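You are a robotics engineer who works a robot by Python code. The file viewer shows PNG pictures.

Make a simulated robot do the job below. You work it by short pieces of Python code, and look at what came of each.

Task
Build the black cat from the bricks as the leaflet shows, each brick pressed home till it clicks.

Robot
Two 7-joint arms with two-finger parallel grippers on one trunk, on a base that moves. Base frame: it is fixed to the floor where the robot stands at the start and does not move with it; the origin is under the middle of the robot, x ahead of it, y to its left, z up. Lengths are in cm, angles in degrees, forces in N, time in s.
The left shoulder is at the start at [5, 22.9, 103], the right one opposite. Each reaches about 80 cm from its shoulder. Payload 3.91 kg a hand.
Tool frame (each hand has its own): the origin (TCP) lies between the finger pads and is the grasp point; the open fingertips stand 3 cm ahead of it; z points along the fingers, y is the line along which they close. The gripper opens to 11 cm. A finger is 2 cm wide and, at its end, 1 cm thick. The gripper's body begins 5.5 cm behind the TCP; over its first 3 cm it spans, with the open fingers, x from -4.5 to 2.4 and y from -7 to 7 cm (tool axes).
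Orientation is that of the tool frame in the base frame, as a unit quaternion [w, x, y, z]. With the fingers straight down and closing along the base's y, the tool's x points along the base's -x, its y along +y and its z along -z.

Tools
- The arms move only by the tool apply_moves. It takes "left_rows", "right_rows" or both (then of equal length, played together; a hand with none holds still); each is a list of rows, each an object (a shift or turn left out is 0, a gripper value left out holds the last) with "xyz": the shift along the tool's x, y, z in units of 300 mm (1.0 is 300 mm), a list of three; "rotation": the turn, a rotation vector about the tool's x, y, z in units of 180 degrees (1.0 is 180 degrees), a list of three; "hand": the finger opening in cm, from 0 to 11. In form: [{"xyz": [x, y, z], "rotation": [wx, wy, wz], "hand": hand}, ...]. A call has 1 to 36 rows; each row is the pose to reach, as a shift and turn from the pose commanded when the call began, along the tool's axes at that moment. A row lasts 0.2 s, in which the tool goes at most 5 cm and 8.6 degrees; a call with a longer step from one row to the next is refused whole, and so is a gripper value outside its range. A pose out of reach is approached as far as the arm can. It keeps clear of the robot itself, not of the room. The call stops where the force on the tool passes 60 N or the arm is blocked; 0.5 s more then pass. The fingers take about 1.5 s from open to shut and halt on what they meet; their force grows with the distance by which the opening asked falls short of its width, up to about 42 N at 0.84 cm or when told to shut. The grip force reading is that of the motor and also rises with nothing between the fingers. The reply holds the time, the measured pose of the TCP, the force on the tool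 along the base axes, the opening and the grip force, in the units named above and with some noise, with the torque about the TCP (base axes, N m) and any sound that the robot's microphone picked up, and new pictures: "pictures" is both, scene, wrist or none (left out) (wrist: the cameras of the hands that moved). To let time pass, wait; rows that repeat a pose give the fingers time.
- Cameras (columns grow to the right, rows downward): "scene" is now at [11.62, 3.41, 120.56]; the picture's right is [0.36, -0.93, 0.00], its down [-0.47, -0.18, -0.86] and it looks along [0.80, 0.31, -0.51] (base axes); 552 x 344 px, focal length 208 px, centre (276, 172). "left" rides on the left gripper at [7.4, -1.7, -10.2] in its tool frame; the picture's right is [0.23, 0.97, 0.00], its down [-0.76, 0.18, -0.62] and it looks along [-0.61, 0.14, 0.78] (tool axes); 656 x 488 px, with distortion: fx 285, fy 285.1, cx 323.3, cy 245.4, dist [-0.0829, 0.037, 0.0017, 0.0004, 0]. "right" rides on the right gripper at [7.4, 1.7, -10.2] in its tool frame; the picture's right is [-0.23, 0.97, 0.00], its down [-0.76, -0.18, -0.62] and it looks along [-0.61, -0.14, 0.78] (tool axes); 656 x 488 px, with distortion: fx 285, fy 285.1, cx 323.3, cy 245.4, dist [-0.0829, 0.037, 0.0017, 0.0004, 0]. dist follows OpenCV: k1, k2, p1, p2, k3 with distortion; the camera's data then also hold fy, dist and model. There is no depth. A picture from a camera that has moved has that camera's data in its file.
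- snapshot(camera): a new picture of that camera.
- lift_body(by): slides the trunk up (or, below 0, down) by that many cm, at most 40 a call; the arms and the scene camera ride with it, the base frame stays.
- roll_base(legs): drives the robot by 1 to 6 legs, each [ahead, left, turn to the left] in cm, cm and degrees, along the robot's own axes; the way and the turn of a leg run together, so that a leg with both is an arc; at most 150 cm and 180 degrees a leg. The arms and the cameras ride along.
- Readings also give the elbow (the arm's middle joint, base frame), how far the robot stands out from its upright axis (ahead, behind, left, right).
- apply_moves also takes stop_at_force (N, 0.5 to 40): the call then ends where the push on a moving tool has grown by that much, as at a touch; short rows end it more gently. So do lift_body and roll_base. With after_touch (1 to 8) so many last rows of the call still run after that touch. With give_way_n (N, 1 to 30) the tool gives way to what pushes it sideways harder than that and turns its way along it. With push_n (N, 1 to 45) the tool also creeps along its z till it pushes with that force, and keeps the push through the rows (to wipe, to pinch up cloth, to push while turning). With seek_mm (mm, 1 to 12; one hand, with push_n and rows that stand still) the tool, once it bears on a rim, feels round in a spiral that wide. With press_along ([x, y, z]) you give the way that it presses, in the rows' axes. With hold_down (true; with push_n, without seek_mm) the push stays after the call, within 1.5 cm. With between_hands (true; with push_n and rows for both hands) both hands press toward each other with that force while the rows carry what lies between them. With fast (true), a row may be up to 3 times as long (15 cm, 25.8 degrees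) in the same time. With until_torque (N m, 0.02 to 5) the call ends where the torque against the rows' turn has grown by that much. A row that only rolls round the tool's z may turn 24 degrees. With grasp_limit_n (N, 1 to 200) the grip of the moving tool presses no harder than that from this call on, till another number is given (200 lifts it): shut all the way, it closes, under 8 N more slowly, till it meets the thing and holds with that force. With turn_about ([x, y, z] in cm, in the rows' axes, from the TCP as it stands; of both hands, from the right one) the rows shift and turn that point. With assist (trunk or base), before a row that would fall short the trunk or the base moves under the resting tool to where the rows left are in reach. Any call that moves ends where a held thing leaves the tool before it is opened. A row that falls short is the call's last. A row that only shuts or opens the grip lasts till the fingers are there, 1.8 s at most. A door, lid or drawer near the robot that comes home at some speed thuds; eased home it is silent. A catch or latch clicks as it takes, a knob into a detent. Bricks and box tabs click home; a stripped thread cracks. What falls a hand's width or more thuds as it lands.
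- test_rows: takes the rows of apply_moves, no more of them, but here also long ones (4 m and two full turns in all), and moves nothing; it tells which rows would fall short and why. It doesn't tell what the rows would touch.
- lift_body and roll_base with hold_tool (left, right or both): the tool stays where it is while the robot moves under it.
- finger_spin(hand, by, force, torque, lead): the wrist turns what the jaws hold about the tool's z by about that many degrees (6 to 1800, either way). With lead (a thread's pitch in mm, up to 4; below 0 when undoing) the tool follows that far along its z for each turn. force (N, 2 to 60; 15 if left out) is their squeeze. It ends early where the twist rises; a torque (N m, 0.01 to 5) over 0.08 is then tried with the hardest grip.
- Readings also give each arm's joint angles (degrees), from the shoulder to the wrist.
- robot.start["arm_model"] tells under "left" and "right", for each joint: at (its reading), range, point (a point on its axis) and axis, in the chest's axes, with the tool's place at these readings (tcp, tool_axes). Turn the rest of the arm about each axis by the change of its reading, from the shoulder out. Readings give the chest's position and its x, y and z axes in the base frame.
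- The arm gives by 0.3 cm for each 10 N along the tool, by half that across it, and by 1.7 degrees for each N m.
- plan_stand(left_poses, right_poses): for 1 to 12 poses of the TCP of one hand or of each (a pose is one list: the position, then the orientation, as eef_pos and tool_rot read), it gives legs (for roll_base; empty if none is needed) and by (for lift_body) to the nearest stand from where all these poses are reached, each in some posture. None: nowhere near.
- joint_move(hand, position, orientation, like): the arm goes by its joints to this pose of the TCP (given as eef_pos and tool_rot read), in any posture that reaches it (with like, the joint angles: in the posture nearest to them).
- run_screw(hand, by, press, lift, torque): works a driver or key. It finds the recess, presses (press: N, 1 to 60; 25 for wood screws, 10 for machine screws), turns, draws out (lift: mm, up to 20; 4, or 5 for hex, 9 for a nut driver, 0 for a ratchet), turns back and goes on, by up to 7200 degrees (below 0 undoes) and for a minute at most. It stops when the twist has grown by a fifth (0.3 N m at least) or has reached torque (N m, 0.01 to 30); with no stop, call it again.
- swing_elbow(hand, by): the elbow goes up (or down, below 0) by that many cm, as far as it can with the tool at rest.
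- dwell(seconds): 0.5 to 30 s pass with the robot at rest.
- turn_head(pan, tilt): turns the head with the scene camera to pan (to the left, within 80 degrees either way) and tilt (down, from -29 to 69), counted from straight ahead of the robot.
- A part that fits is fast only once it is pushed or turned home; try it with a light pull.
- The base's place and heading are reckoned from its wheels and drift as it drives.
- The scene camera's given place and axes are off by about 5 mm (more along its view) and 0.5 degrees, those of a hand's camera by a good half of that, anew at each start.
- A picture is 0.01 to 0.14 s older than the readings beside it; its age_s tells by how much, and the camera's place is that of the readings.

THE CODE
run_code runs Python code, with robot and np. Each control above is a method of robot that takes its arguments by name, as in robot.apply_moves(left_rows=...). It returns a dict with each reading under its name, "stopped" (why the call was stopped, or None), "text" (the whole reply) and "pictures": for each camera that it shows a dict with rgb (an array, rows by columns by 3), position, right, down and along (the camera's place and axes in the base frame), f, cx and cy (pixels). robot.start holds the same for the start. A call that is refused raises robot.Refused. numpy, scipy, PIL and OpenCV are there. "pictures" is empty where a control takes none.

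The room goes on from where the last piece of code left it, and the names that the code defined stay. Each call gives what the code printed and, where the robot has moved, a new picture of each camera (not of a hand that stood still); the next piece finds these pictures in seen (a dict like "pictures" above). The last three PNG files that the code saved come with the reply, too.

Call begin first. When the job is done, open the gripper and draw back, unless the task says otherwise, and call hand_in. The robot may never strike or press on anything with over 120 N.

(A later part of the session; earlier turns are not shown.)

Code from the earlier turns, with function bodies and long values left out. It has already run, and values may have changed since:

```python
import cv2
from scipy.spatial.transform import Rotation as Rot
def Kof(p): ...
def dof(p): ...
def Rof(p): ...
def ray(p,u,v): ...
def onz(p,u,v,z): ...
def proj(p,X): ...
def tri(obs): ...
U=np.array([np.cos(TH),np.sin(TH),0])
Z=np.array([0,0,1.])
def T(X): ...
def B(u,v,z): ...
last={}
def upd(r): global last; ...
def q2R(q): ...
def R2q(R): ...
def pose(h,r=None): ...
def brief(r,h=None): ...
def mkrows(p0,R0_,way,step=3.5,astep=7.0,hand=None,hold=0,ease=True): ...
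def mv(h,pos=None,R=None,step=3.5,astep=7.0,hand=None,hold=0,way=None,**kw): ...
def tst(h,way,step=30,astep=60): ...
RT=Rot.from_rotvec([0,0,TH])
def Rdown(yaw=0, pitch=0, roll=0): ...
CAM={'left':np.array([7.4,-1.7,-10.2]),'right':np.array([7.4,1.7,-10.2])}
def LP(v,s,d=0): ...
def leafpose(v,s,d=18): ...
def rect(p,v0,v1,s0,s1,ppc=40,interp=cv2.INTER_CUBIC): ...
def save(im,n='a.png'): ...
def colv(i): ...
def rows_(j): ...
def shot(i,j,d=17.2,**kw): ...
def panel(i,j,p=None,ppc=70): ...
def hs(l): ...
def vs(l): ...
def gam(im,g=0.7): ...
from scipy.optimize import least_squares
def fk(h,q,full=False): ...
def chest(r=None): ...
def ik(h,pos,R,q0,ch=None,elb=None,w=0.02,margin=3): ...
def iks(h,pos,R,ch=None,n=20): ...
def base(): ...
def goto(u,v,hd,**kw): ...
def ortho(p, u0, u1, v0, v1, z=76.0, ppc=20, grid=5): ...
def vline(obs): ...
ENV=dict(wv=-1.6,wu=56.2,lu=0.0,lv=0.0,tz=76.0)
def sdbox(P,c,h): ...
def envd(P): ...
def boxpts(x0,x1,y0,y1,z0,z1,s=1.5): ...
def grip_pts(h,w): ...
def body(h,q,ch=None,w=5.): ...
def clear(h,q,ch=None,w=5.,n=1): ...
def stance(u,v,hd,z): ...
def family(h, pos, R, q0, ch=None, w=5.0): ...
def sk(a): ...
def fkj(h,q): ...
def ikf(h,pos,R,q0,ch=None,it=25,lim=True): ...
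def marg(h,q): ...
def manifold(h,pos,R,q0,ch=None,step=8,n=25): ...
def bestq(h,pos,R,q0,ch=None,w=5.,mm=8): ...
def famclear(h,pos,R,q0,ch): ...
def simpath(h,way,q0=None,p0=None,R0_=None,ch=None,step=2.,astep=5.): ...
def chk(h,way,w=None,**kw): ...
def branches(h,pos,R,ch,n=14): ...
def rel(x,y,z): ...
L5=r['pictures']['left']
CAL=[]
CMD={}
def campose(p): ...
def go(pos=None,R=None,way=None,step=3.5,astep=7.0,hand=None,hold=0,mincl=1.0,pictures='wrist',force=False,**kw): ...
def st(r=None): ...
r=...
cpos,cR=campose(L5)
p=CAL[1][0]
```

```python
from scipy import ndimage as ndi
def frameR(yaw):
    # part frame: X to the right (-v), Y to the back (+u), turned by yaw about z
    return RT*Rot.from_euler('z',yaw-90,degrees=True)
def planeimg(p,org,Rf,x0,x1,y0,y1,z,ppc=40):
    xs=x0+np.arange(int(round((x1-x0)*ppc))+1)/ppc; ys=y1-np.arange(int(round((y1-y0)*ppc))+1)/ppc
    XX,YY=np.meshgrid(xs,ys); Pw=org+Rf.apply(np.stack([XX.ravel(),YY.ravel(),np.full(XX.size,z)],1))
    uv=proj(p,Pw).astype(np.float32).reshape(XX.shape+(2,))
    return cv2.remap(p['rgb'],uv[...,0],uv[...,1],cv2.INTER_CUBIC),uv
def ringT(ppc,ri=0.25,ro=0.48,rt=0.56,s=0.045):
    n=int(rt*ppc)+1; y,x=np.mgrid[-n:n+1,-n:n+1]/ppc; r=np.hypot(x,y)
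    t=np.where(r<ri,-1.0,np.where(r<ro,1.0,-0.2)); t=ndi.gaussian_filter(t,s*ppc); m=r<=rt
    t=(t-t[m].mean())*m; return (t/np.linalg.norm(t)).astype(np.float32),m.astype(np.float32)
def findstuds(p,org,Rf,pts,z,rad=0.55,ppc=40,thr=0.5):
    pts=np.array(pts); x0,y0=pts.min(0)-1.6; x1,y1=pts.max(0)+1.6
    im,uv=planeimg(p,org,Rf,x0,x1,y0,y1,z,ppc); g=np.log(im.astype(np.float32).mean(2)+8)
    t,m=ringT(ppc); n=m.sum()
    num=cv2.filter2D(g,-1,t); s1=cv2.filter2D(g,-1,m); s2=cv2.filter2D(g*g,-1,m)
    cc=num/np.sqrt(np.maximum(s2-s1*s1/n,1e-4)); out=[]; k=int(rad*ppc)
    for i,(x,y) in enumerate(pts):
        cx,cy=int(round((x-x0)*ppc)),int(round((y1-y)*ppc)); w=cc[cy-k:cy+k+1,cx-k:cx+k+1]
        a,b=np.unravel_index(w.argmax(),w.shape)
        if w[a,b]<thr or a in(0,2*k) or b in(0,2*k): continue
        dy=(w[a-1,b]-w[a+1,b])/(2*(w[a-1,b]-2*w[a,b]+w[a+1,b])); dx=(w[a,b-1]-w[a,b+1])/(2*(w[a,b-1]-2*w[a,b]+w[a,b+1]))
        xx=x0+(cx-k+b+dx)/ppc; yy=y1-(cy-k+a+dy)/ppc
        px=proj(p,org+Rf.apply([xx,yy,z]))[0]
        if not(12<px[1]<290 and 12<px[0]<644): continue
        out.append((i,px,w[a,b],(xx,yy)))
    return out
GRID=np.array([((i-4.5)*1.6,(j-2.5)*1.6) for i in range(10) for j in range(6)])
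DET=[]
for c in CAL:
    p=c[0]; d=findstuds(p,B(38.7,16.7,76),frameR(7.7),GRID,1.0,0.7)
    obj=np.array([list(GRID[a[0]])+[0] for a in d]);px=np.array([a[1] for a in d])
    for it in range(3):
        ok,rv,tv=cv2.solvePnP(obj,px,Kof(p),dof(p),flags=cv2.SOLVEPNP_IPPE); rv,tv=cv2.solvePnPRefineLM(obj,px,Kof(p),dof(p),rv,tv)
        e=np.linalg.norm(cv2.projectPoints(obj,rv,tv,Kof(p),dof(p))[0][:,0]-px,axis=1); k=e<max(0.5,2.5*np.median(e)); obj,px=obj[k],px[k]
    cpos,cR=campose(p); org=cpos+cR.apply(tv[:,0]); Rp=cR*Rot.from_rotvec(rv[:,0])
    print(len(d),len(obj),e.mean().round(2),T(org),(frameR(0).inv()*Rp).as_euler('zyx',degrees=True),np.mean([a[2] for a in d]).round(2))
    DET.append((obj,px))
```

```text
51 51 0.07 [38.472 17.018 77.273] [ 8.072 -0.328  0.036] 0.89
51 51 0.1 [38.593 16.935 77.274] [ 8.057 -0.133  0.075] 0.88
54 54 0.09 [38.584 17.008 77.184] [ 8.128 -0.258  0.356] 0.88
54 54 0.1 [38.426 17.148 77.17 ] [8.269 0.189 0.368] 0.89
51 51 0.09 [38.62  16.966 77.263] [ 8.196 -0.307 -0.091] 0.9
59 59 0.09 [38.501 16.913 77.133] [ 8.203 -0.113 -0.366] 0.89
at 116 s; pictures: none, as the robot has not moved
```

```python
def pnp(p,obj,px):
    obj=np.array(obj,float);px=np.array(px,float)
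    for it in range(3):
        ok,rv,tv=cv2.solvePnP(obj,px,Kof(p),dof(p),flags=cv2.SOLVEPNP_IPPE); rv,tv=cv2.solvePnPRefineLM(obj,px,Kof(p),dof(p),rv,tv)
        e=np.linalg.norm(cv2.projectPoints(obj,rv,tv,Kof(p),dof(p))[0][:,0]-px,axis=1); k=e<max(0.5,2.5*np.median(e)); obj,px=obj[k],px[k]
    return tv[:,0],Rot.from_rotvec(rv[:,0]),obj,px
CMD['left']=(CMD['left'][0]+0.28*U+0.38*Z,CMD['left'][1])
for (u,v,z,R_) in [(38.7,17,88,Rdown(-82,-22)),(38.7,15,88,Rdown(-82,0,20)),(38.7,15,88,Rdown(-82,0,-20)),(38.7,15,84,Rdown(-82)),(38.7,15,90,Rdown(-82))]:
    r=go(B(u,v,z),R_,hold=2); st()
    CAL.append((r['pictures']['left'],pose('left'),CMD['left'],r['left_joint angles'],r['chest position']))
PN=[]
for c in CAL:
    p=c[0]; d=findstuds(p,B(38.5,17,76.2),frameR(8.1),GRID,1.0,0.6)
    PN.append(pnp(p,[list(GRID[a[0]])+[0] for a in d],[a[1] for a in d]))
def res(x):
    out=[]
    for c,(tv,Rv,_,_) in zip(CAL,PN):
        cpos,cR=campose(c[0]); cp2=cpos+cR.apply(x[:3]); cR2=cR*Rot.from_rotvec(x[3:6])
        out.append(np.r_[T(cp2+cR2.apply(tv))-x[6:9],15*(frameR(x[9]).inv()*cR2*Rv).as_rotvec()])
    return np.array(out)
s=least_squares(lambda x:res(x).ravel(),np.r_[np.zeros(6),38.5,17,77.2,8.1]); print(s.x[:3],np.degrees(s.x[3:6]),s.x[6:]); 
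rr=res(s.x); rr[:,3:]*=57.3/15; print(rr)
```

```text
T [38.579 17.108 87.87 ] F [-0.1, 0.3, -0.1] M [0.0, 0.0, 0.01] w 10.98 gf 0.0 q [55, 95, -102, 76, 100, -67, -14] (7.2, 'wrist', 'rwall')
T [38.811 14.922 88.19 ] F [0.3, -0.6, 0.3] M [-0.02, 0.02, 0.02] w 10.98 gf 0.1 q [53, 104, -103, 99, 63, -45, 22] (7.2, 'wrist', 'leaf')
T [38.605 15.01  88.08 ] F [-0.3, 0.9, 0.4] M [0.01, 0.01, 0.02] w 10.98 gf 0.0 q [66, 98, -117, 66, 138, -60, -48] (6.2, 'wrist', 'bwall')
T [38.483 15.151 83.93 ] F [-0.2, 0.3, -1.4] M [-0.01, 0.01, 0.02] w 10.98 gf 0.1 q [58, 98, -114, 81, 109, -37, -20] (9.7, 'upper', 'prop1')
T [38.709 15.151 90.   ] F [0.1, -0.1, -0.5] M [0.01, -0.05, 0.01] w 10.98 gf 0.0 q [66, 107, -109, 88, 102, -48, -17] (9.8, 'grip', 'bwall')
[-0.091  0.161 -0.044] [ 0.289  0.005 -0.053] [38.487 16.997 77.342  8.192]
[[-0.119  0.028  0.044 -0.055 -0.044 -0.075]
 [ 0.016 -0.097  0.044 -0.034  0.138 -0.088]
 [ 0.037 -0.067 -0.042  0.093 -0.145 -0.019]
 [-0.034  0.054 -0.052  0.12   0.048  0.125]
 [ 0.05   0.024  0.038  0.017 -0.035  0.05 ]
 [-0.011  0.012 -0.096 -0.109  0.038  0.056]
 [ 0.06  -0.025  0.098  0.307 -0.01  -0.003]
 [-0.031  0.061  0.006  0.093  0.198  0.175]
 [-0.033 -0.009  0.007 -0.244 -0.173 -0.128]
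 [ 0.023  0.011 -0.026  0.013  0.199  0.003]
 [ 0.042  0.009 -0.02   0.086  0.155 -0.095]]
at 125 s; pictures: scene, left
```

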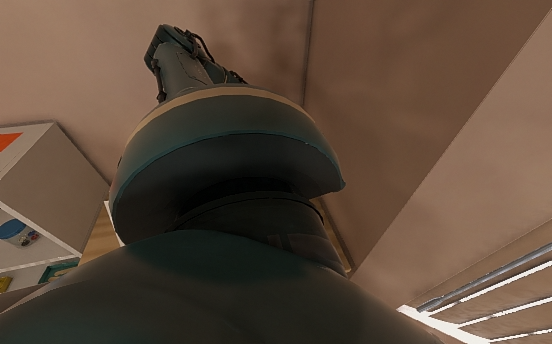

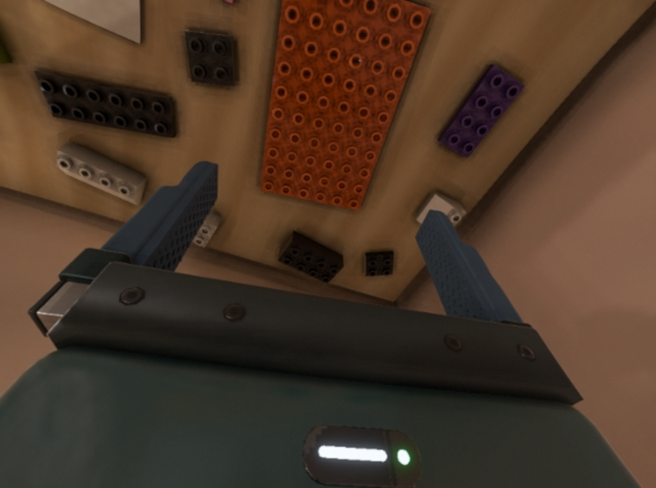

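```python
tn=np.mean([c[1][1].inv().apply(campose(c[0])[0]-c[1][0]) for c in CAL],0)
Rn=Rot.concatenate([c[1][1].inv()*campose(c[0])[1] for c in CAL]).mean()
print(tn,np.std([c[1][1].inv().apply(campose(c[0])[0]-c[1][0]) for c in CAL],0)); print(Rn.as_matrix().T)
HX=s.x.copy()
MT=tn+Rn.apply(HX[:3]); MR=Rn*Rot.from_rotvec(HX[3:6]); print(MT)
def withpose(p,pos,R):
    q=dict(p); M=R.as_matrix(); q.update(position=np.array(pos),right=M[:,0],down=M[:,1],along=M[:,2]); return q
def fix(p):
    cpos,cR=campose(p); return withpose(p,cpos+cR.apply(HX[:3]),cR*Rot.from_rotvec(HX[3:6]))
def intool(p): return withpose(p,MT,MR)
def toolof(p):
    cpos,cR=campose(p); R=cR*MR.inv(); return cpos-R.apply(MT),R
PL_o=B(*HX[6:9]); PL_R=frameR(HX[9])
for c,(tv,Rv,_,_) in zip(CAL,PN):
    cR=PL_R*Rv.inv(); cp=PL_o-cR.apply(tv); tp,tR=toolof(withpose(c[0],cp,cR))
    print('true-cmd',T(tp)-T(c[2][0]),np.degrees((tR*c[2][1].inv()).as_rotvec()),' read-true',T(c[1][0])-T(tp))
def crop(im,x0,x1,y0,y1,k=4,g=0.7):
    return gam(cv2.resize(im[y0:y1,x0:x1],None,fx=k,fy=k,interpolation=cv2.INTER_CUBIC),g).copy()
def draw(im,uv,x0,y0,k,col=(0,255,0),closed=True):
    pts=((np.array(uv)-[x0,y0]+0.5)*k-0.5); cv2.polylines(im,[np.round(pts*16).astype(np.int32)],closed,col,1,cv2.LINE_AA,4)
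p=intool(CAL[-1][0]); im=crop(p['rgb'],150,490,140,280,4)
for sgn in(1,-1):
    w_=10.98/2
    draw(im,proj(p,[[1,sgn*w_,3],[-1,sgn*w_,3],[-1,sgn*w_,-3],[1,sgn*w_,-3]]),150,140,4)
    draw(im,proj(p,[[1,sgn*w_,3],[1,sgn*(w_+1),3],[1,sgn*(w_+1),0]]),150,140,4,(255,255,0),False)
save(im)
```

```text
[  7.346  -1.685 -10.36 ] [0.079 0.077 0.096]
[[ 0.227  0.974 -0.   ]
 [-0.762  0.177 -0.623]
 [-0.607  0.142  0.782]]
[  7.229  -1.751 -10.494]
true-cmd [0.121 0.06  0.425] [0.098 0.058 0.25 ]  read-true [ 0.067 -0.017 -0.005]
true-cmd [0.086 0.041 0.273] [-0.066 -0.421  0.28 ]  read-true [-0.03  -0.04   0.077]
true-cmd [ 0.325 -0.108  0.431] [0.069 0.082 0.445]  read-true [-0.003  0.116  0.029]
true-cmd [ 0.335 -0.077  0.418] [0.004 0.209 0.354]  read-true [-0.056  0.019 -0.058]
true-cmd [ 0.33  -0.047  0.384] [-0.165 -0.046 -0.109]  read-true [-0.031 -0.019 -0.064]
true-cmd [0.323 0.184 0.354] [-0.155 -0.099 -0.068]  read-true [-0.069  0.003  0.066]
true-cmd [-0.011  0.171 -0.01 ] [-0.135  0.409  0.102]  read-true [-0.11  -0.063 -0.12 ]
true-cmd [ 0.167 -0.068  0.044] [-0.109  0.014  0.176]  read-true [-0.056 -0.01   0.146]
true-cmd [-0.185 -0.005  0.066] [ 0.169 -0.177  0.312]  read-true [0.09  0.015 0.014]
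true-cmd [-0.115  0.09  -0.013] [-0.559 -0.248  0.295]  read-true [-0.102  0.061 -0.057]
true-cmd [0.036 0.113 0.069] [-0.43  -0.052  0.254]  read-true [-0.027  0.038 -0.069]
at 125 s; pictures: a.png
```

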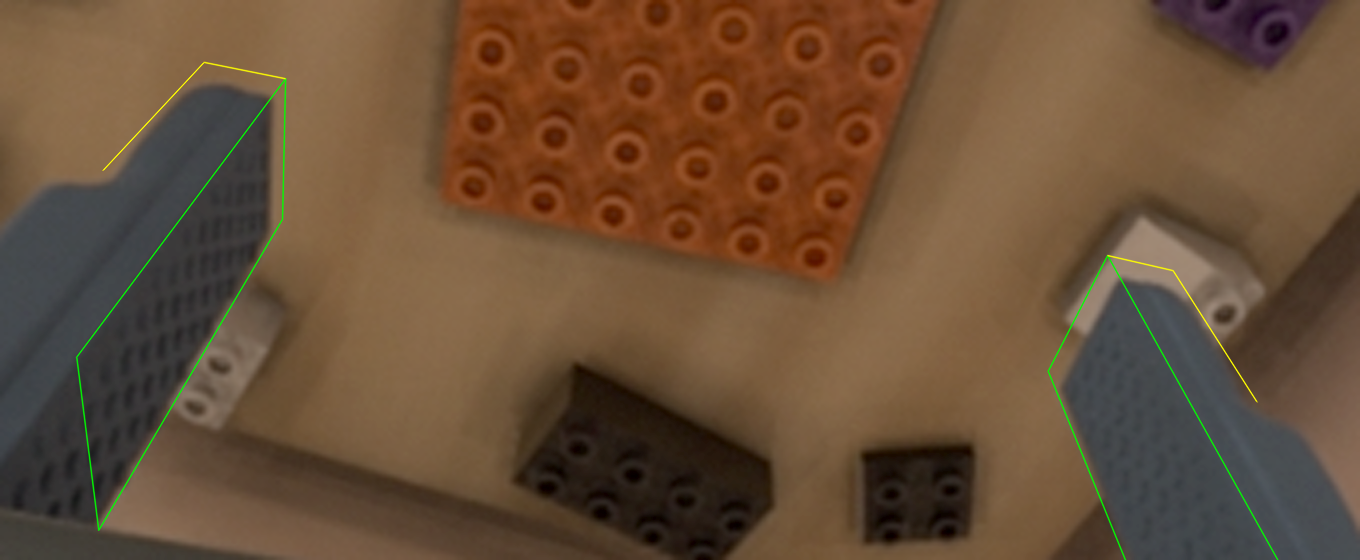

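```python
def cpx(x,y): return ((x+.5)/4-.5+150,(y+.5)/4-.5+140)
obs=np.array([cpx(271,95),cpx(272,228),cpx(1124,282),cpx(1062,388)])
def ff(x): return (proj(p,np.array([[x[3],-5.49,3],[-x[3],-5.49,3],[x[3],5.49,3],[-x[3],5.49,3]])+x[:3])-obs).ravel()
s2=least_squares(ff,[0,0,0,1]); print(s2.x,s2.fun)
def plate_cam(p,org=None,Rf=None,grid=GRID,rad=0.6):
    pf=fix(p); org=PL_o if org is None else org; Rf=Rf or PL_R
    d=findstuds(pf,org,Rf,grid,0.0,rad)
    tv,Rv,obj,px=pnp(p,[list(grid[a[0]])+[0] for a in d],[a[1] for a in d])
    cR=Rf*Rv.inv(); cp=org-cR.apply(tv); return withpose(p,cp,cR),len(obj)
def touch(dz,f=3,step=0.15,**kw):
    p0,R0_=CMD.get('left') or pose('left')
    return go(p0-Z*dz,R0_,step=max(step,dz/34),stop_at_force=f,force=True,**kw)
tp=PL_o+PL_R.apply([3.2,0,0])
r=go(tp+Z*4.2,Rdown(-81.8),hand=0,hold=6); st()
r=touch(2.2,3); st(); print(r['text'])
pc,n=plate_cam(r['pictures']['left']); t_,R_=toolof(pc); print(n,T(t_),'tip z',t_[2]-PL_o[2])
```

```text
[ 0.094  0.021 -0.62   0.917] [ 0.232  0.588 -0.481  0.545 -0.406 -0.934  0.712 -0.29 ]
T [39.075 14.011 81.36 ] F [0.4, -0.4, 0.6] M [0.05, 0.02, 0.0] w 0.0 gf 32.9 q [61, 91, -122, 73, 118, -34, -24] (9.0, 'upper', 'prop1')
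STOPPED stopped in row 12 (left hand): the force on the tool changed by as much as was asked; the commanded pose now lies on the row's line, as far along as the tool got
T [38.886 13.9   80.11 ] F [0.2, -0.4, -0.3] M [0.02, 0.01, -0.01] w 0.0 gf 32.4 q [59, 88, -123, 71, 121, -31, -26] (8.7, 'upper', 'prop1')
t: 129.7
left_eef_pos: [99.69, 20.28, 80.11]
left_tool_rot: [0.001, 0.566, 0.825, 0.001]
left_force: [0.2, -0.4, -0.3]
left_moment: [0.02, 0.01, -0.01]
left_gripper_width: 0.0
left_grasp_force: 32.4
left_joint angles: [59.2, 88.2, -122.7, 71.4, 121.1, -31.3, -26.3]
left_elbow: [86.54, 30.3, 123.92]
right_eef_pos: [11.87, -11.29, 88.04]
right_tool_rot: [0.166, 0.606, 0.766, -0.134]
right_force: [0.2, -0.2, -0.1]
right_moment: [-0.01, 0.0, 0.02]
right_gripper_width: 4.04
right_grasp_force: 0.1
right_joint angles: [44.9, 75.6, -96.2, 133.5, -163.2, 58.7, -97.6]
right_elbow: [-15.91, 1.26, 119.23]
left joints allow a turn about the tool's z of: [140.0, -200.0]
trunk travel left (down, up): [-48.4, 1.9]
robot x, y, heading: [32.51, 24.45, -77.0]
stands out: [32.4, 29.5, 70.5, 58.6]
chest position: [32.42, 24.47, 126.41]
chest axes: [[0.2265, -0.974, 0.0], [0.974, 0.2265, 0.0], [0.0, 0.0, 1.0]]
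head pan, tilt: [75.0, 45.1]
stops so far: 2
stopped in row 12 (left hand): the force on the tool changed by as much as was asked; the commanded pose now lies on the row's line, as far along as the tool got
36 [38.991 13.815 80.037] tip z 2.694379675556604
at 130 s; pictures: scene, left
```

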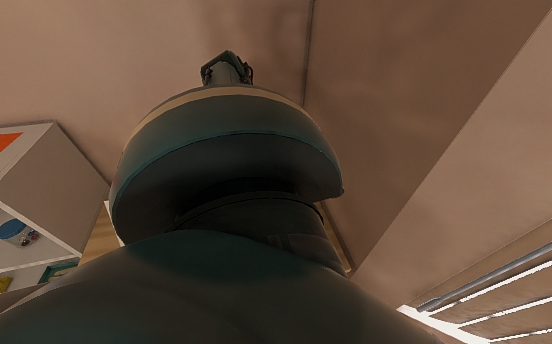

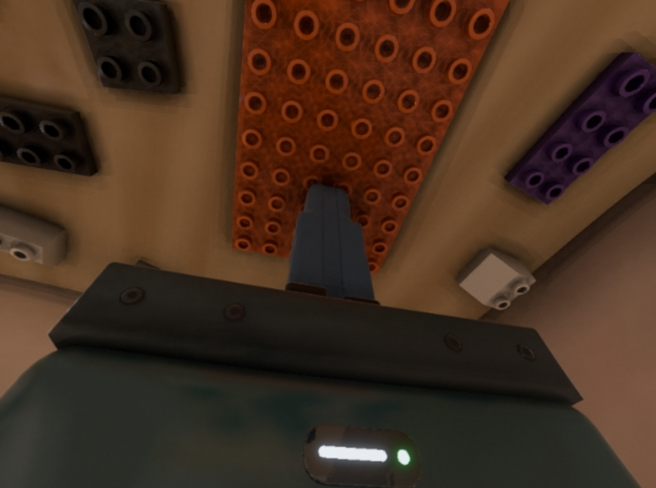

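```python
def still(n=3,**kw):
    r=upd(robot.apply_moves(left_rows=[{} for _ in range(n)],pictures='wrist',**kw)); 
    if 'push_n' in kw: CMD['left']=None
    if r.get('stopped'): print('STOPPED',r['stopped'])
    return r
def tail(r): 
    L=r['text'].split('\n'); k=[i for i,l in enumerate(L) if l.startswith('head pan')][0]; print('|'.join(L[k+1:]),'|'.join(l for l in L[:k] if any(s in l for s in('sound','click','heard','seek','felt','mean','slid'))))
for f in (4,10):
    r=still(10,push_n=f); st(); tail(r)
    pc,n=plate_cam(r['pictures']['left']); t_,R_=toolof(pc); print(n,T(t_),'tip z',t_[2]-PL_o[2],np.degrees((R_*Rdown(-81.8).inv()).as_rotvec()))
r=go(pose('left')[0]+Z*2,Rdown(-81.8),force=True)
r=go(way=[(B(46.2,14,82),Rdown(-81.8)),(B(46.2,14,80),Rdown(-81.8))]); st()
r=touch(2.0,3); st()
r=still(10,push_n=4); st()
pc,n=plate_cam(r['pictures']['left']); t_,R_=toolof(pc); print(n,T(t_),'tip z',t_[2]-PL_o[2])
r=go(pose('left')[0]+Z*5,Rdown(-81.8),force=True)
```

```text
T [38.961 13.781 80.06 ] F [0.0, 0.4, 4.8] M [0.01, 0.04, -0.01] w 0.0 gf 32.4 q [59, 88, -123, 71, 121, -31, -26] (8.7, 'upper', 'prop1')
stops so far: 2 left_mean force: [-0.02, -0.01, 3.9]|right_mean force: [0.06, 0.06, -0.13]
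36 [38.992 13.819 80.036] tip z 2.6937935368456323 [-0.205 -0.133  0.254]
T [38.961 13.781 80.06 ] F [-1.7, 0.5, 9.2] M [0.05, 0.06, -0.06] w 0.0 gf 32.4 q [59, 88, -122, 71, 122, -31, -26] (8.6, 'upper', 'prop1')
stops so far: 2 left_mean force: [-0.98, 0.09, 9.73]|right_mean force: [0.04, 0.09, -0.09]
36 [38.995 13.818 80.034] tip z 2.6919183326777585 [-0.173 -0.086  0.295]
T [46.143 14.067 79.64 ] F [-0.1, -0.4, 0.0] M [-0.02, 0.0, -0.01] w 0.0 gf 32.4 q [48, 78, -120, 45, 151, -41, -54] (3.6, 'grip', 'bwall')
STOPPED stopped in row 7 (left hand): the force on the tool changed by as much as was asked; the commanded pose now lies on the row's line, as far along as the tool got
T [46.03  13.928 79.03 ] F [0.8, -0.4, -0.7] M [0.02, 0.03, 0.0] w 0.0 gf 32.4 q [37, 77, -106, 42, 147, -42, -52] (3.6, 'grip', 'bwall')
T [46.039 13.926 79.01 ] F [-0.6, 0.2, 1.6] M [0.05, 0.04, -0.01] w 0.0 gf 32.3 q [37, 77, -106, 42, 147, -42, -53] (3.6, 'grip', 'bwall')
37 [46.218 13.941 78.992] tip z 1.649620576045038
at 141 s; pictures: scene, left
```

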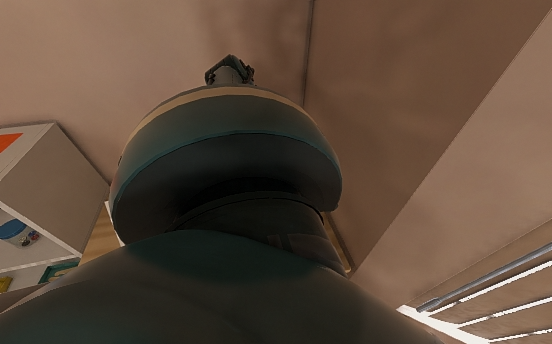

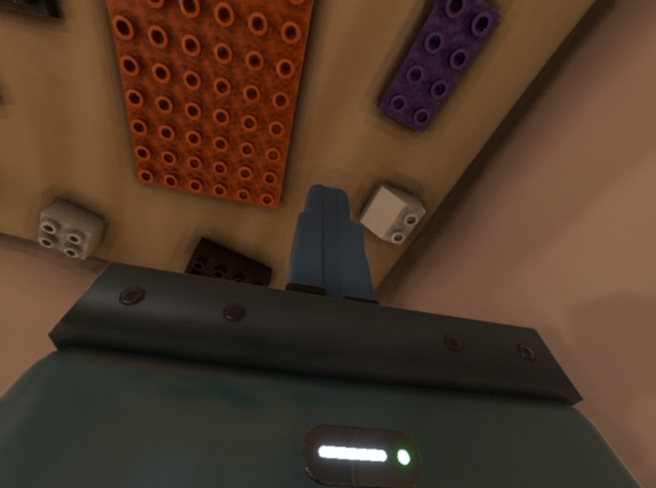

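```python
from scipy.optimize import minimize
TZ=PL_o[2]-1.043; TIP=2.69; SH=0.40; PH=0.64
class Part:
    def __init__(s,nx,ny,h,slope=None):
        s.nx,s.ny,s.h,s.slope=nx,ny,h*PH,slope
        st_=[((i-(nx-1)/2)*1.6,(j-(ny-1)/2)*1.6) for i in range(nx) for j in range(ny)]
        if slope=='+x': st_=[a for a in st_ if a[0]<0]
        if slope=='-x': st_=[a for a in st_ if a[0]>0]
        if slope=='-y': st_=[a for a in st_ if a[1]>0]
        s.studs=np.array(st_)
    def wire(s):
        a,b,h=s.nx*.8,s.ny*.8,s.h; L=[]
        c=[(-a,-b),(a,-b),(a,b),(-a,b)]
        L.append([(x,y,0) for x,y in c+c[:1]])
        x0,x1,y0,y1=-a,a,-b,b
        if s.slope=='+x': x1=0
        if s.slope=='-x': x0=0
        if s.slope=='-y': y0=0
        t=[(x0,y0),(x1,y0),(x1,y1),(x0,y1)]
        L.append([(x,y,h) for x,y in t+t[:1]])
        for (x,y),(xt,yt) in zip(c,t): L.append([(x,y,0),(x,y,0.4 if (x,y)!=(xt,yt) else h),(xt,yt,h)])
        an=np.linspace(0,2*np.pi,17)
        for x,y in s.studs: L.append([(x+.48*np.cos(k),y+.48*np.sin(k),h+SH) for k in an])
        return [np.array(l,float) for l in L]
def nccmap(p,org,Rf,ext,z,ppc=40):
    x0,x1,y0,y1=ext; im,uv=planeimg(p,org,Rf,x0,x1,y0,y1,z,ppc); g=np.log(im.astype(np.float32).mean(2)+8)
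    t,m=ringT(ppc); n=m.sum()
    num=cv2.filter2D(g,-1,t); s1=cv2.filter2D(g,-1,m); s2=cv2.filter2D(g*g,-1,m)
    cc=num/np.sqrt(np.maximum(s2-s1*s1/n,n*0.02**2))
    ok=(uv[...,1]>8)&(uv[...,0]>8)&(uv[...,0]<648)&(uv[...,1]<258+(uv[...,0]-108)*0.14)
    return np.where(ok,cc,0)
def fitpart(p,part,org,Rf,rad=0.7,arad=8,studs=None):
    S_=part.studs if studs is None else np.array(studs); m=np.abs(S_).max(0)+rad+1.5+np.abs(S_).max()*np.radians(arad); ext=(-m[0],m[0],-m[1],m[1]); ppc=40
    cc=nccmap(p,org,Rf,ext,part.h+SH,ppc)
    def sc(d,order=1):
        d=np.atleast_2d(d); a=np.radians(d[:,2:3]); X=d[:,0:1]+S_[:,0]*np.cos(a)-S_[:,1]*np.sin(a); Y=d[:,1:2]+S_[:,0]*np.sin(a)+S_[:,1]*np.cos(a)
        return ndi.map_coordinates(cc,[(m[1]-Y)*ppc,(X+m[0])*ppc],order=order)
    g=np.arange(-rad,rad+.01,0.06); G=np.array(np.meshgrid(g,g,np.arange(-arad,arad+.01,1.0))).reshape(3,-1).T
    d0=G[np.maximum(sc(G),0).sum(1).argmax()]
    o=minimize(lambda d:-(np.maximum(sc(d*[1,1,20]),0)**2).sum(),d0/[1,1,20],method='Nelder-Mead',options=dict(initial_simplex=d0/[1,1,20]+np.vstack([np.zeros(3),0.04*np.eye(3)]),xatol=1e-3,fatol=1e-5))
    d=o.x*[1,1,20]
    return org+Rf.apply([d[0],d[1],0]),Rf*Rot.from_euler('z',d[2],degrees=True),sc(d)[0]
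def overlay(p,items,box=(170,490,20,280),k=3,g=0.55):
    im=crop(p['rgb'],*box,k,g)
    for part,org,Rf,col in items:
        for l in part.wire(): draw(im,proj(p,org+Rf.apply(l)),box[0],box[2],k,col,False)
    return im
def snap(n=3):
    ps=[robot.snapshot(camera='left')['pictures']['left'] for _ in range(n)]
    q=dict(ps[-1]); q['rgb']=np.clip(np.round(np.mean([a['rgb'].astype(float) for a in ps],0)),0,255).astype(np.uint8); q['_d']=np.std(ps[0]['rgb'].astype(float)-ps[-1]['rgb']); return q
def yawof(Rf): return (frameR(0).inv()*Rf).as_euler('zyx',degrees=True)[0]
_go=go
def go(*a,**k):
    CMD['left']=None; return _go(*a,**k)
def relmove(dp=(0,0,0),drot=(0,0,0),n=None,hold=1,hand=None,step=1.5,**kw):
    # shift / turn in base axes, from the commanded pose
    p0,R0_=pose('left'); dp=np.array(dp,float)
    rows=mkrows(p0,R0_,[(p0+dp,Rot.from_rotvec(drot)*R0_)],step if n is None else max(np.linalg.norm(dp)/n,1e-4)+1e-6,7,hand,hold)
    r=upd(robot.apply_moves(left_rows=rows,pictures='wrist',**kw))
    if r.get('stopped'): print('STOPPED',r['stopped'])
    if 'out of reach' in r['text']: print([l for l in r['text'].split('\n') if 'out of reach' in l])
    return r
B26=Part(6,2,3);B24=Part(4,2,3);B22=Part(2,2,3);P23=Part(3,2,1);P24=Part(4,2,1);P22=Part(2,2,1);P26=Part(6,2,1);BASE=Part(10,6,1)
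r=go(way=[(B(42,20,88),Rdown(-75)),(B(37.4,39.1,88),Rdown(-60)),(B(37.4,39.1,84),Rdown(-60))],hand=5.2,hold=2); st()
p=snap(); print(p['_d']); pf=fix(p)
o_,R_,sc=fitpart(pf,B26,B(37.4,39.1,TZ),frameR(30)); print(T(o_),yawof(R_),sc)
save(overlay(pf,[(B26,o_,R_,(0,255,0))],(150,510,0,290)))
```

```text
T [37.556 39.235 83.77 ] F [-0.4, 0.3, -0.1] M [-0.02, 0.0, -0.02] w 5.19 gf 0.0 q [68, 117, -146, 83, 141, -22, -47] (10.3, 'grip', 'leaf')
1.166612294254973
[37.004 39.328 76.299] 30.892838500924906 [0.851 0.754 0.818 0.82  0.739 0.589 0.534 0.449 0.643 0.645 0.571 0.593]
at 144 s; pictures: scene, left, a.png
```

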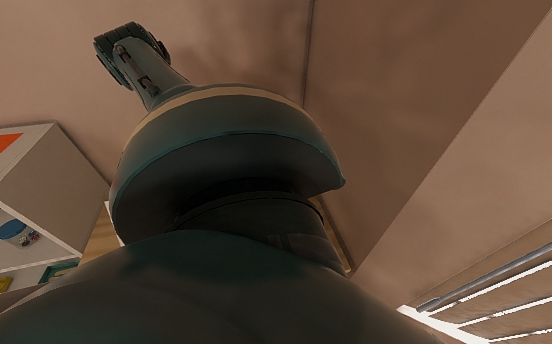

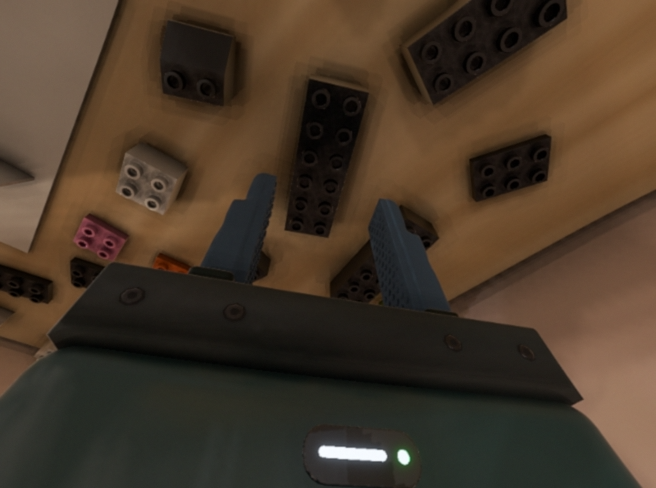

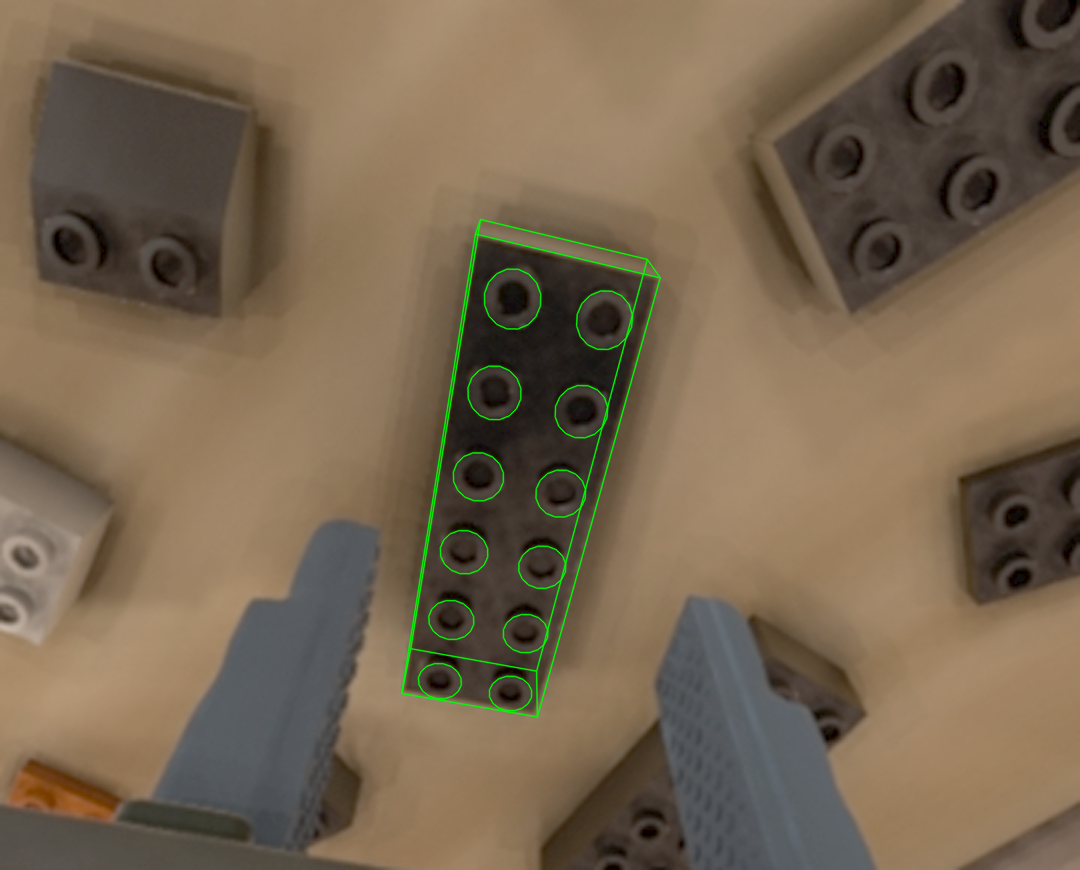

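```python
def toolR(Rf,k):
    # k: tool yaw relative to the part's yaw (-90/90: close along Y, 0/-180: close along X)
    return Rdown(yawof(Rf)+k)
def correct(pf,pos,R,**kw):
    t_,R_=toolof(pf); dr=(R*R_.inv()).as_rotvec()
    print('corr',T(pos)-T(t_),np.degrees(dr))
    return relmove(pos-t_,dr,**kw)
def look_part(part,org,Rf,rad=0.7,arad=8,n=3):
    pf=fix(snap(n)); o_,R_,sc=fitpart(pf,part,org,Rf,rad,arad)
    print('part',T(o_),round(yawof(R_),2),'ncc',sc.mean().round(2),sc.min().round(2)); return pf,o_,R_
r=correct(pf,o_+Z*(TIP+0.7),toolR(R_,-90),step=1.0,hold=2,stop_at_force=8); st()
pf,o_,R_=look_part(B26,o_,R_)
t_,Rt=toolof(pf); print('in tool',Rt.inv().apply(o_-t_),np.degrees((toolR(R_,-90)*Rt.inv()).as_rotvec()))
save(overlay(pf,[(B26,o_,R_,(0,255,0))],(150,510,0,290)))
```

```text
corr [-0.49   0.122 -4.068] [ 0.283 -0.037  1.217]
T [37.025 39.335 79.89 ] F [-0.1, 0.4, -0.2] M [0.01, -0.01, -0.01] w 5.19 gf 0.0 q [98, 134, -147, 78, 96, -39, -25] (7.0, 'fore', 'leaf')
part [37.213 39.288 76.299] 30.89 ncc 0.67 0.44
in tool [-0.132  0.169  3.71 ] [ 0.097 -0.163  0.033]
at 146 s; pictures: scene, left, a.png
```

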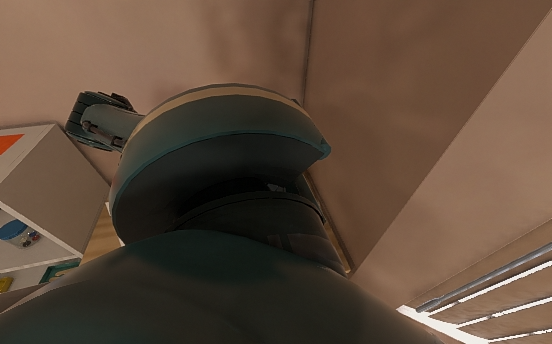

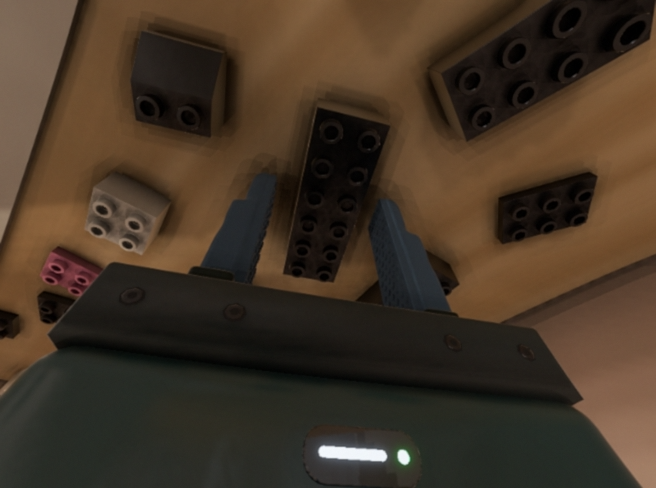

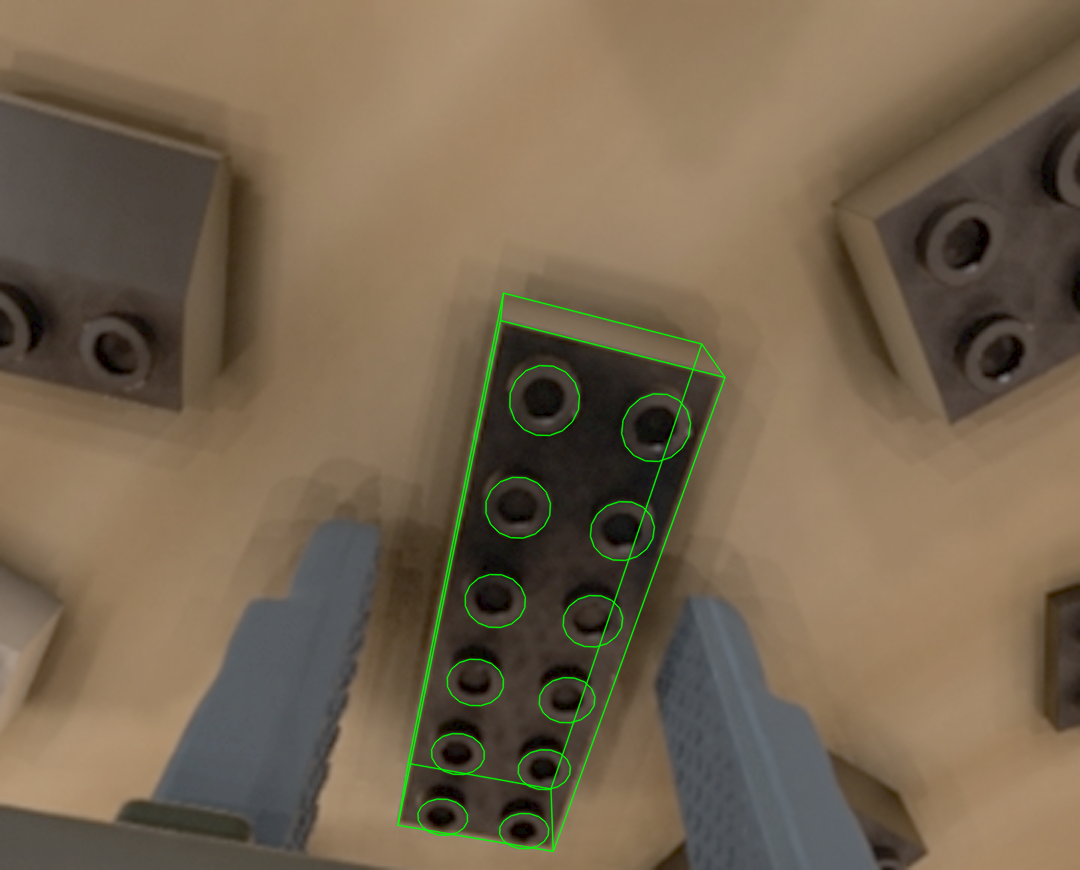

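```python
r=correct(pf,o_+Z*(TIP+0.7),toolR(R_,-90),hold=2); st()
def grip(w,n=2,**kw):
    r=upd(robot.apply_moves(left_rows=[{'hand':w} for _ in range(n)],pictures='wrist',**kw))
    if r.get('stopped'): print('STOPPED',r['stopped'])
    return r
r=grip(0,2,grasp_limit_n=40); st(); tail(r)
pf,o_,R_=look_part(B26,o_,R_)
t_,Rt=toolof(pf); H_o=Rt.inv().apply(o_-t_); H_R=Rt.inv()*R_; print('in tool',H_o,H_R.as_euler('zyx',degrees=True))
r=relmove(Z*6,step=1.5); st()
p=intool(snap()); o2,R2_,sc=fitpart(p,B26,H_o,H_R,0.4,3); print(o2,R2_.as_euler('zyx',degrees=True),sc.mean())
save(overlay(p,[(B26,o2,R2_,(0,255,0))],(150,510,0,290)))
```

```text
corr [ 0.201 -0.031 -0.32 ] [ 0.097 -0.163  0.033]
T [37.123 39.405 79.66 ] F [0.8, -0.4, 0.5] M [0.02, -0.01, -0.01] w 5.19 gf 0.1 q [99, 134, -147, 77, 96, -40, -26] (6.7, 'fore', 'leaf')
T [37.123 39.405 79.66 ] F [0.3, -0.9, 1.3] M [0.02, 0.01, 0.02] w 3.01 gf 42.6 q [99, 134, -147, 77, 95, -40, -25] (6.8, 'fore', 'leaf')
stops so far: 2 left_mean force: [0.04, 0.0, 0.12]|right_mean force: [0.28, -0.13, 0.15]
part [37.181 39.308 76.299] 30.89 ncc 0.72 0.56
in tool [-0.099  0.04   3.279] [ 179.891    0.41  -179.955]
T [37.096 39.196 85.45 ] F [0.2, 0.6, 0.2] M [0.01, 0.01, -0.02] w 3.01 gf 41.9 q [87, 136, -136, 87, 97, -43, -23] (8.4, 'elbow', 'prop2')
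[-0.112  0.034  3.279] [ 179.667    0.41  -179.955] 0.70797133
at 149 s; pictures: scene, left, a.png
```

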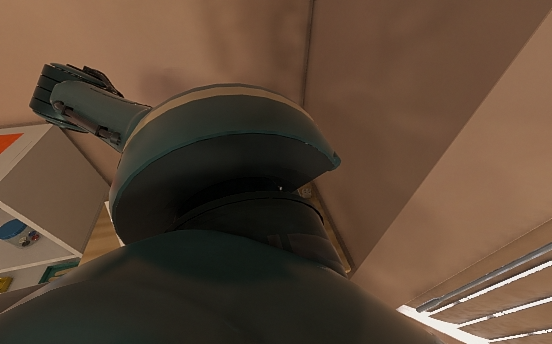

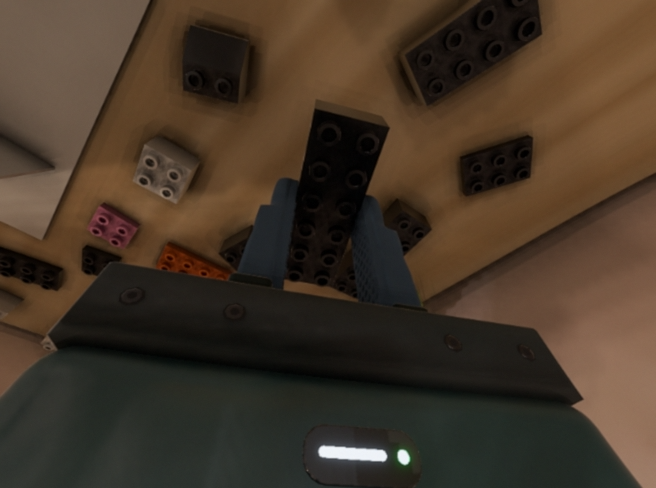

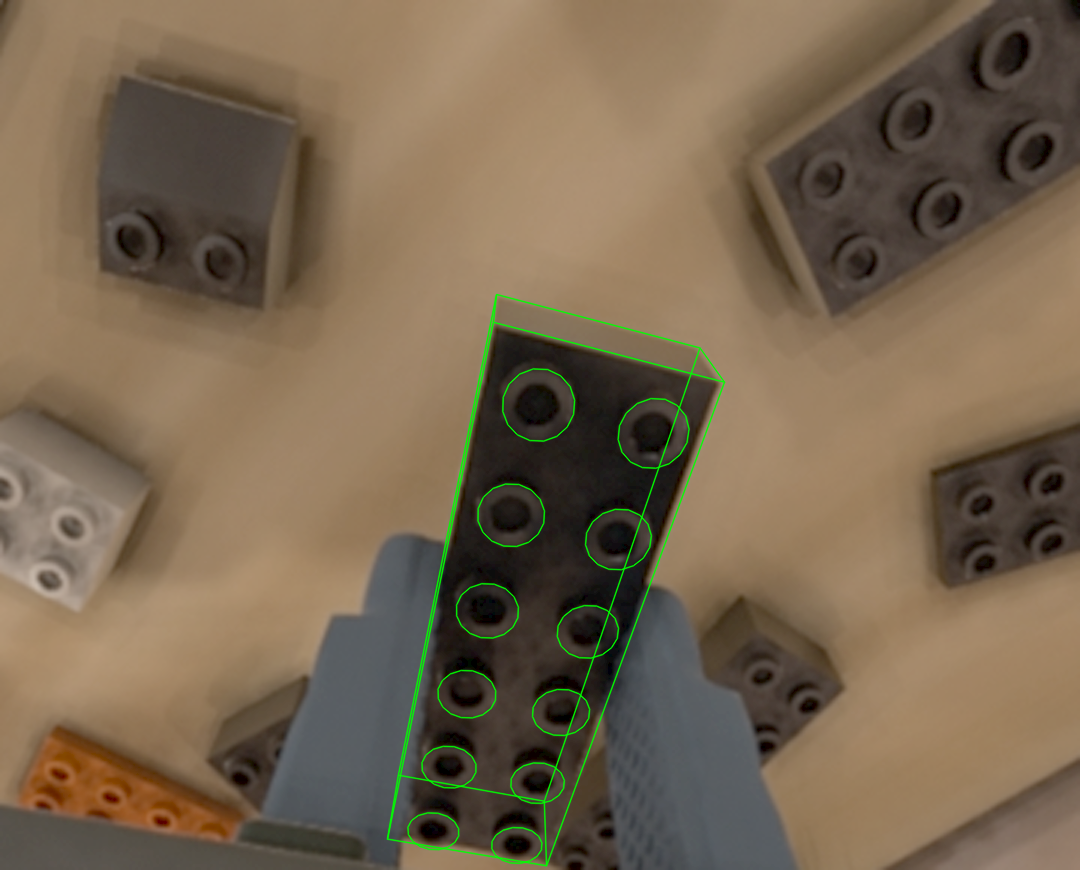

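```python
S22px=Part(2,2,3,'+x');S22mx=Part(2,2,3,'-x');S24=Part(4,2,3,'-y');B42=Part(2,4,3)
# name, part, centre X, centre Y (studs), level
PLAN=[('k26a',B26,4,4,0),('w1',B22,2,2,0),('w2',B22,6,2,0),('p23',P23,8.5,4,0),('k22a',B22,9,4,1),('k22b',B22,9,4,4),('wsl',S22px,9,4,7),
('k24a',B42,3,3,3),('k24b',B42,5,3,3),('ws4',S24,4,2,6),('k24c',B24,4,4,6),('pur',P24,4,3,9),('k26b',B26,4,3,10),('pink',P22,4,3,13),('p22a',P22,4,3,14),('p22b',P22,4,3,15),
('g1',B22,2,3,13),('g2',B22,6,3,13),('p26',P26,4,3,16),('ear1',S22px,2,3,17),('ear2',S22mx,6,3,17)]
PD={n:(pt,np.array([(x-5)*1.6,(y-3)*1.6,l*PH])) for n,pt,x,y,l in PLAN}
PD['base']=(BASE,np.array([0,0,-PH]))
placed=['base']
MO=PL_o-Z*SH; MRo=PL_R
def hit(cam,P,org,R,lo,hi):
    a=R.inv().apply(cam-org); b=R.inv().apply(P-org); d=b-a; d=np.where(np.abs(d)<1e-9,1e-9,d)
    t0=(np.array(lo)-a)/d; t1=(np.array(hi)-a)/d
    tn_=np.minimum(t0,t1).max(1); tf=np.maximum(t0,t1).min(1)
    return (tn_<tf)&(tn_<0.995)&(tf>0)
def fingerboxes(p,w):
    t_,Rt=toolof(p); o=[]
    for sg in(1,-1):
        for th,zz in((1.05,2.8),(1.6,0.4)):
            ys=sorted([sg*w/2,sg*(w/2+th)]); o.append((t_,Rt,[-1.05,ys[0],-6],[1.15,ys[1],zz]))
    o.append((t_,Rt,[-2.5,-7,-9],[2.5,7,-5.5])); return o
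def partbox(part,org,R,studs=True): return (org,R,[-part.nx*.8,-part.ny*.8,0],[part.nx*.8,part.ny*.8,part.h+(SH-0.03 if studs else 0)])
def visible(p,Pw,R,boxes,r=0.58):
    ok=np.ones(len(Pw),bool)
    for d in [(0,0),(r,0),(-r,0),(0,r),(0,-r)]:
        Q=Pw+R.apply([d[0],d[1],0])
        for b in boxes: ok&=~hit(np.array(p['position']),Q,*b)
        uv=proj(p,Q); c=(Q-p['position'])@p['along']; ok&=(uv[:,0]>3)&(uv[:,0]<652)&(uv[:,1]>3)&(c>3)
    return ok
def locate(p,P3,org,R,sig,rad=0.5,thr=0.5,org0=None,R0_=None,spx=0.2,it=2):
    # P3: stud tops (local). sig: prior sigma for local x,y,z (cm) and rx,ry,rz (deg)
    org0=org if org0 is None else org0; R0_=R0_ or R; sig=np.array(sig,float); sig[3:]=np.radians(sig[3:])
    for k in range(it):
        obj=[];px=[];wt=[]
        for z in np.unique(P3[:,2].round(3)):
            g=P3[np.abs(P3[:,2]-z)<1e-2]
            for i,q,c,_ in findstuds(p,org,R,g[:,:2],z,rad if k==0 else 0.25,thr=thr): obj.append(g[i]);px.append(q);wt.append(min(1,max(0.25,(c-0.35)/0.5)))
        if len(obj)<1: return org,R,0,9.
        obj=np.array(obj);px=np.array(px);wt=np.array(wt)[:,None]
        def f(x): return np.r_[((proj(p,org0+R0_.apply(x[:3])+(R0_*Rot.from_rotvec(x[3:])).apply(obj))-px)*wt).ravel()/spx,x/sig]
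        x0=np.r_[R0_.inv().apply(org-org0),(R0_.inv()*R).as_rotvec()]
        s=least_squares(f,x0,loss='soft_l1',x_scale=[1,1,1,.1,.1,.1]); x=s.x
        org=org0+R0_.apply(x[:3]); R=R0_*Rot.from_rotvec(x[3:])
    e=np.linalg.norm(proj(p,org+R.apply(obj))-px,axis=1)
    return org,R,len(obj),float(np.median(e))
def top3(part,off=(0,0,0)): return np.c_[part.studs,np.full(len(part.studs),part.h+SH)]+off
HELD={}
def heldworld(pf):
    t_,Rt=toolof(pf); return t_+Rt.apply(HELD['o']),Rt*HELD['R']
def loc_model(pf,rad=0.5,held=True,names=None):
    global MO,MRo
    names=names or placed
    boxes=[partbox(PD[n][0],MO+MRo.apply(PD[n][1]),MRo) for n in placed if n!='base']+fingerboxes(pf,last['left_gripper_width'])
    if held and HELD: boxes.append(partbox(HELD['part'],*heldworld(pf)))
    P3=np.vstack([top3(*PD[n]) for n in names]); P3=P3[visible(pf,MO+MRo.apply(P3),MRo,boxes)]
    o,R,n,e=locate(pf,P3,MO,MRo,[3,3,0.08,0.17,0.17,10],rad)
    print('model',T(o),'yaw %.2f n %d/%d e %.2f'%(yawof(R),n,len(P3),e))
    if n>=6 and e<0.5: MO=np.array([o[0],o[1],TZ+PH]); MRo=frameR(yawof(R))
    return o,R
def loc_held(p,sig=(0.3,0.05,0.08,0.4,0.5,0.3),rad=0.35):
    pi=intool(p); part=HELD['part']; P3=top3(part)
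    P3=P3[visible(pi,HELD['o']+HELD['R'].apply(P3),HELD['R'],fingerboxes(pi,last['left_gripper_width']+0.2),r=0.45)]
    sg=list(sig)
    if abs(HELD['R'].apply([1,0,0])[1])>0.7: sg=[sig[1],sig[0],sig[2],sig[4],sig[3],sig[5]]
    o,R,n,e=locate(pi,P3,HELD['o'],HELD['R'],sg,rad,thr=0.4,org0=HELD['o0'],R0_=HELD['R0'])
    print('held',o,np.degrees((R*HELD['R0'].inv()).as_rotvec()),'n %d/%d e %.2f'%(n,len(P3),e))
    if n>=2: HELD['o'],HELD['R']=o,R
HELD.update(part=B26,o=H_o,R=H_R,o0=H_o,R0=H_R)
loc_held(snap())
def tool_for(name,gap,o=None,R=None):
    o=MO if o is None else o; R=R or MRo
    Rt=R*HELD['R'].inv(); return o+R.apply(PD[name][1]+[0,0,gap])-Rt.apply(HELD['o']),Rt
tp,tR=tool_for('k26a',3.5)
r=go(way=[(B(37.5,32,88),Rdown(-70)),(tp+Z*3,tR),(tp,tR)],hold=2); st()
def measure(name,gap,show=True,held=True,rad=0.5,n=3):
    p=snap(n); pf=fix(p)
    if held: loc_held(p)
    o,R=loc_model(pf,rad); ho,hR=heldworld(pf)
    d=R.inv().apply(ho-o)-PD[name][1]; dr=np.degrees((R.inv()*hR).as_rotvec())
    print('  >>',name,'offset',d,'rot',dr)
    if show: save(overlay(pf,[(PD[k][0],o+R.apply(PD[k][1]),R,(0,160,255)) for k in placed[-4:] if k!='base' or len(placed)<2]+[(HELD['part'],ho,hR,(0,255,0))],(150,510,0,290)))
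    return pf,o,R,d,dr
pf,o,R,d,dr=measure('k26a',3.5)
```

```text
held [-0.056  0.019  3.208] [0.033 0.364 0.08 ] n 10/10 e 0.18
T [39.823 19.245 83.79 ] F [-1.0, -0.1, -1.6] M [-0.03, -0.04, 0.0] w 3.01 gf 42.7 q [91, 106, -141, 79, 102, -41, -24] (9.8, 'grip', 'bwall')
held [-0.075  0.023  3.235] [0.026 0.284 0.087] n 10/10 e 0.21
model [38.418 16.949 77.04 ] yaw 8.19 n 21/21 e 0.15
  >> k26a offset [-0.266  0.229  3.626] rot [ 0.048 -0.598  0.321]
at 151 s; pictures: scene, left, a.png
```

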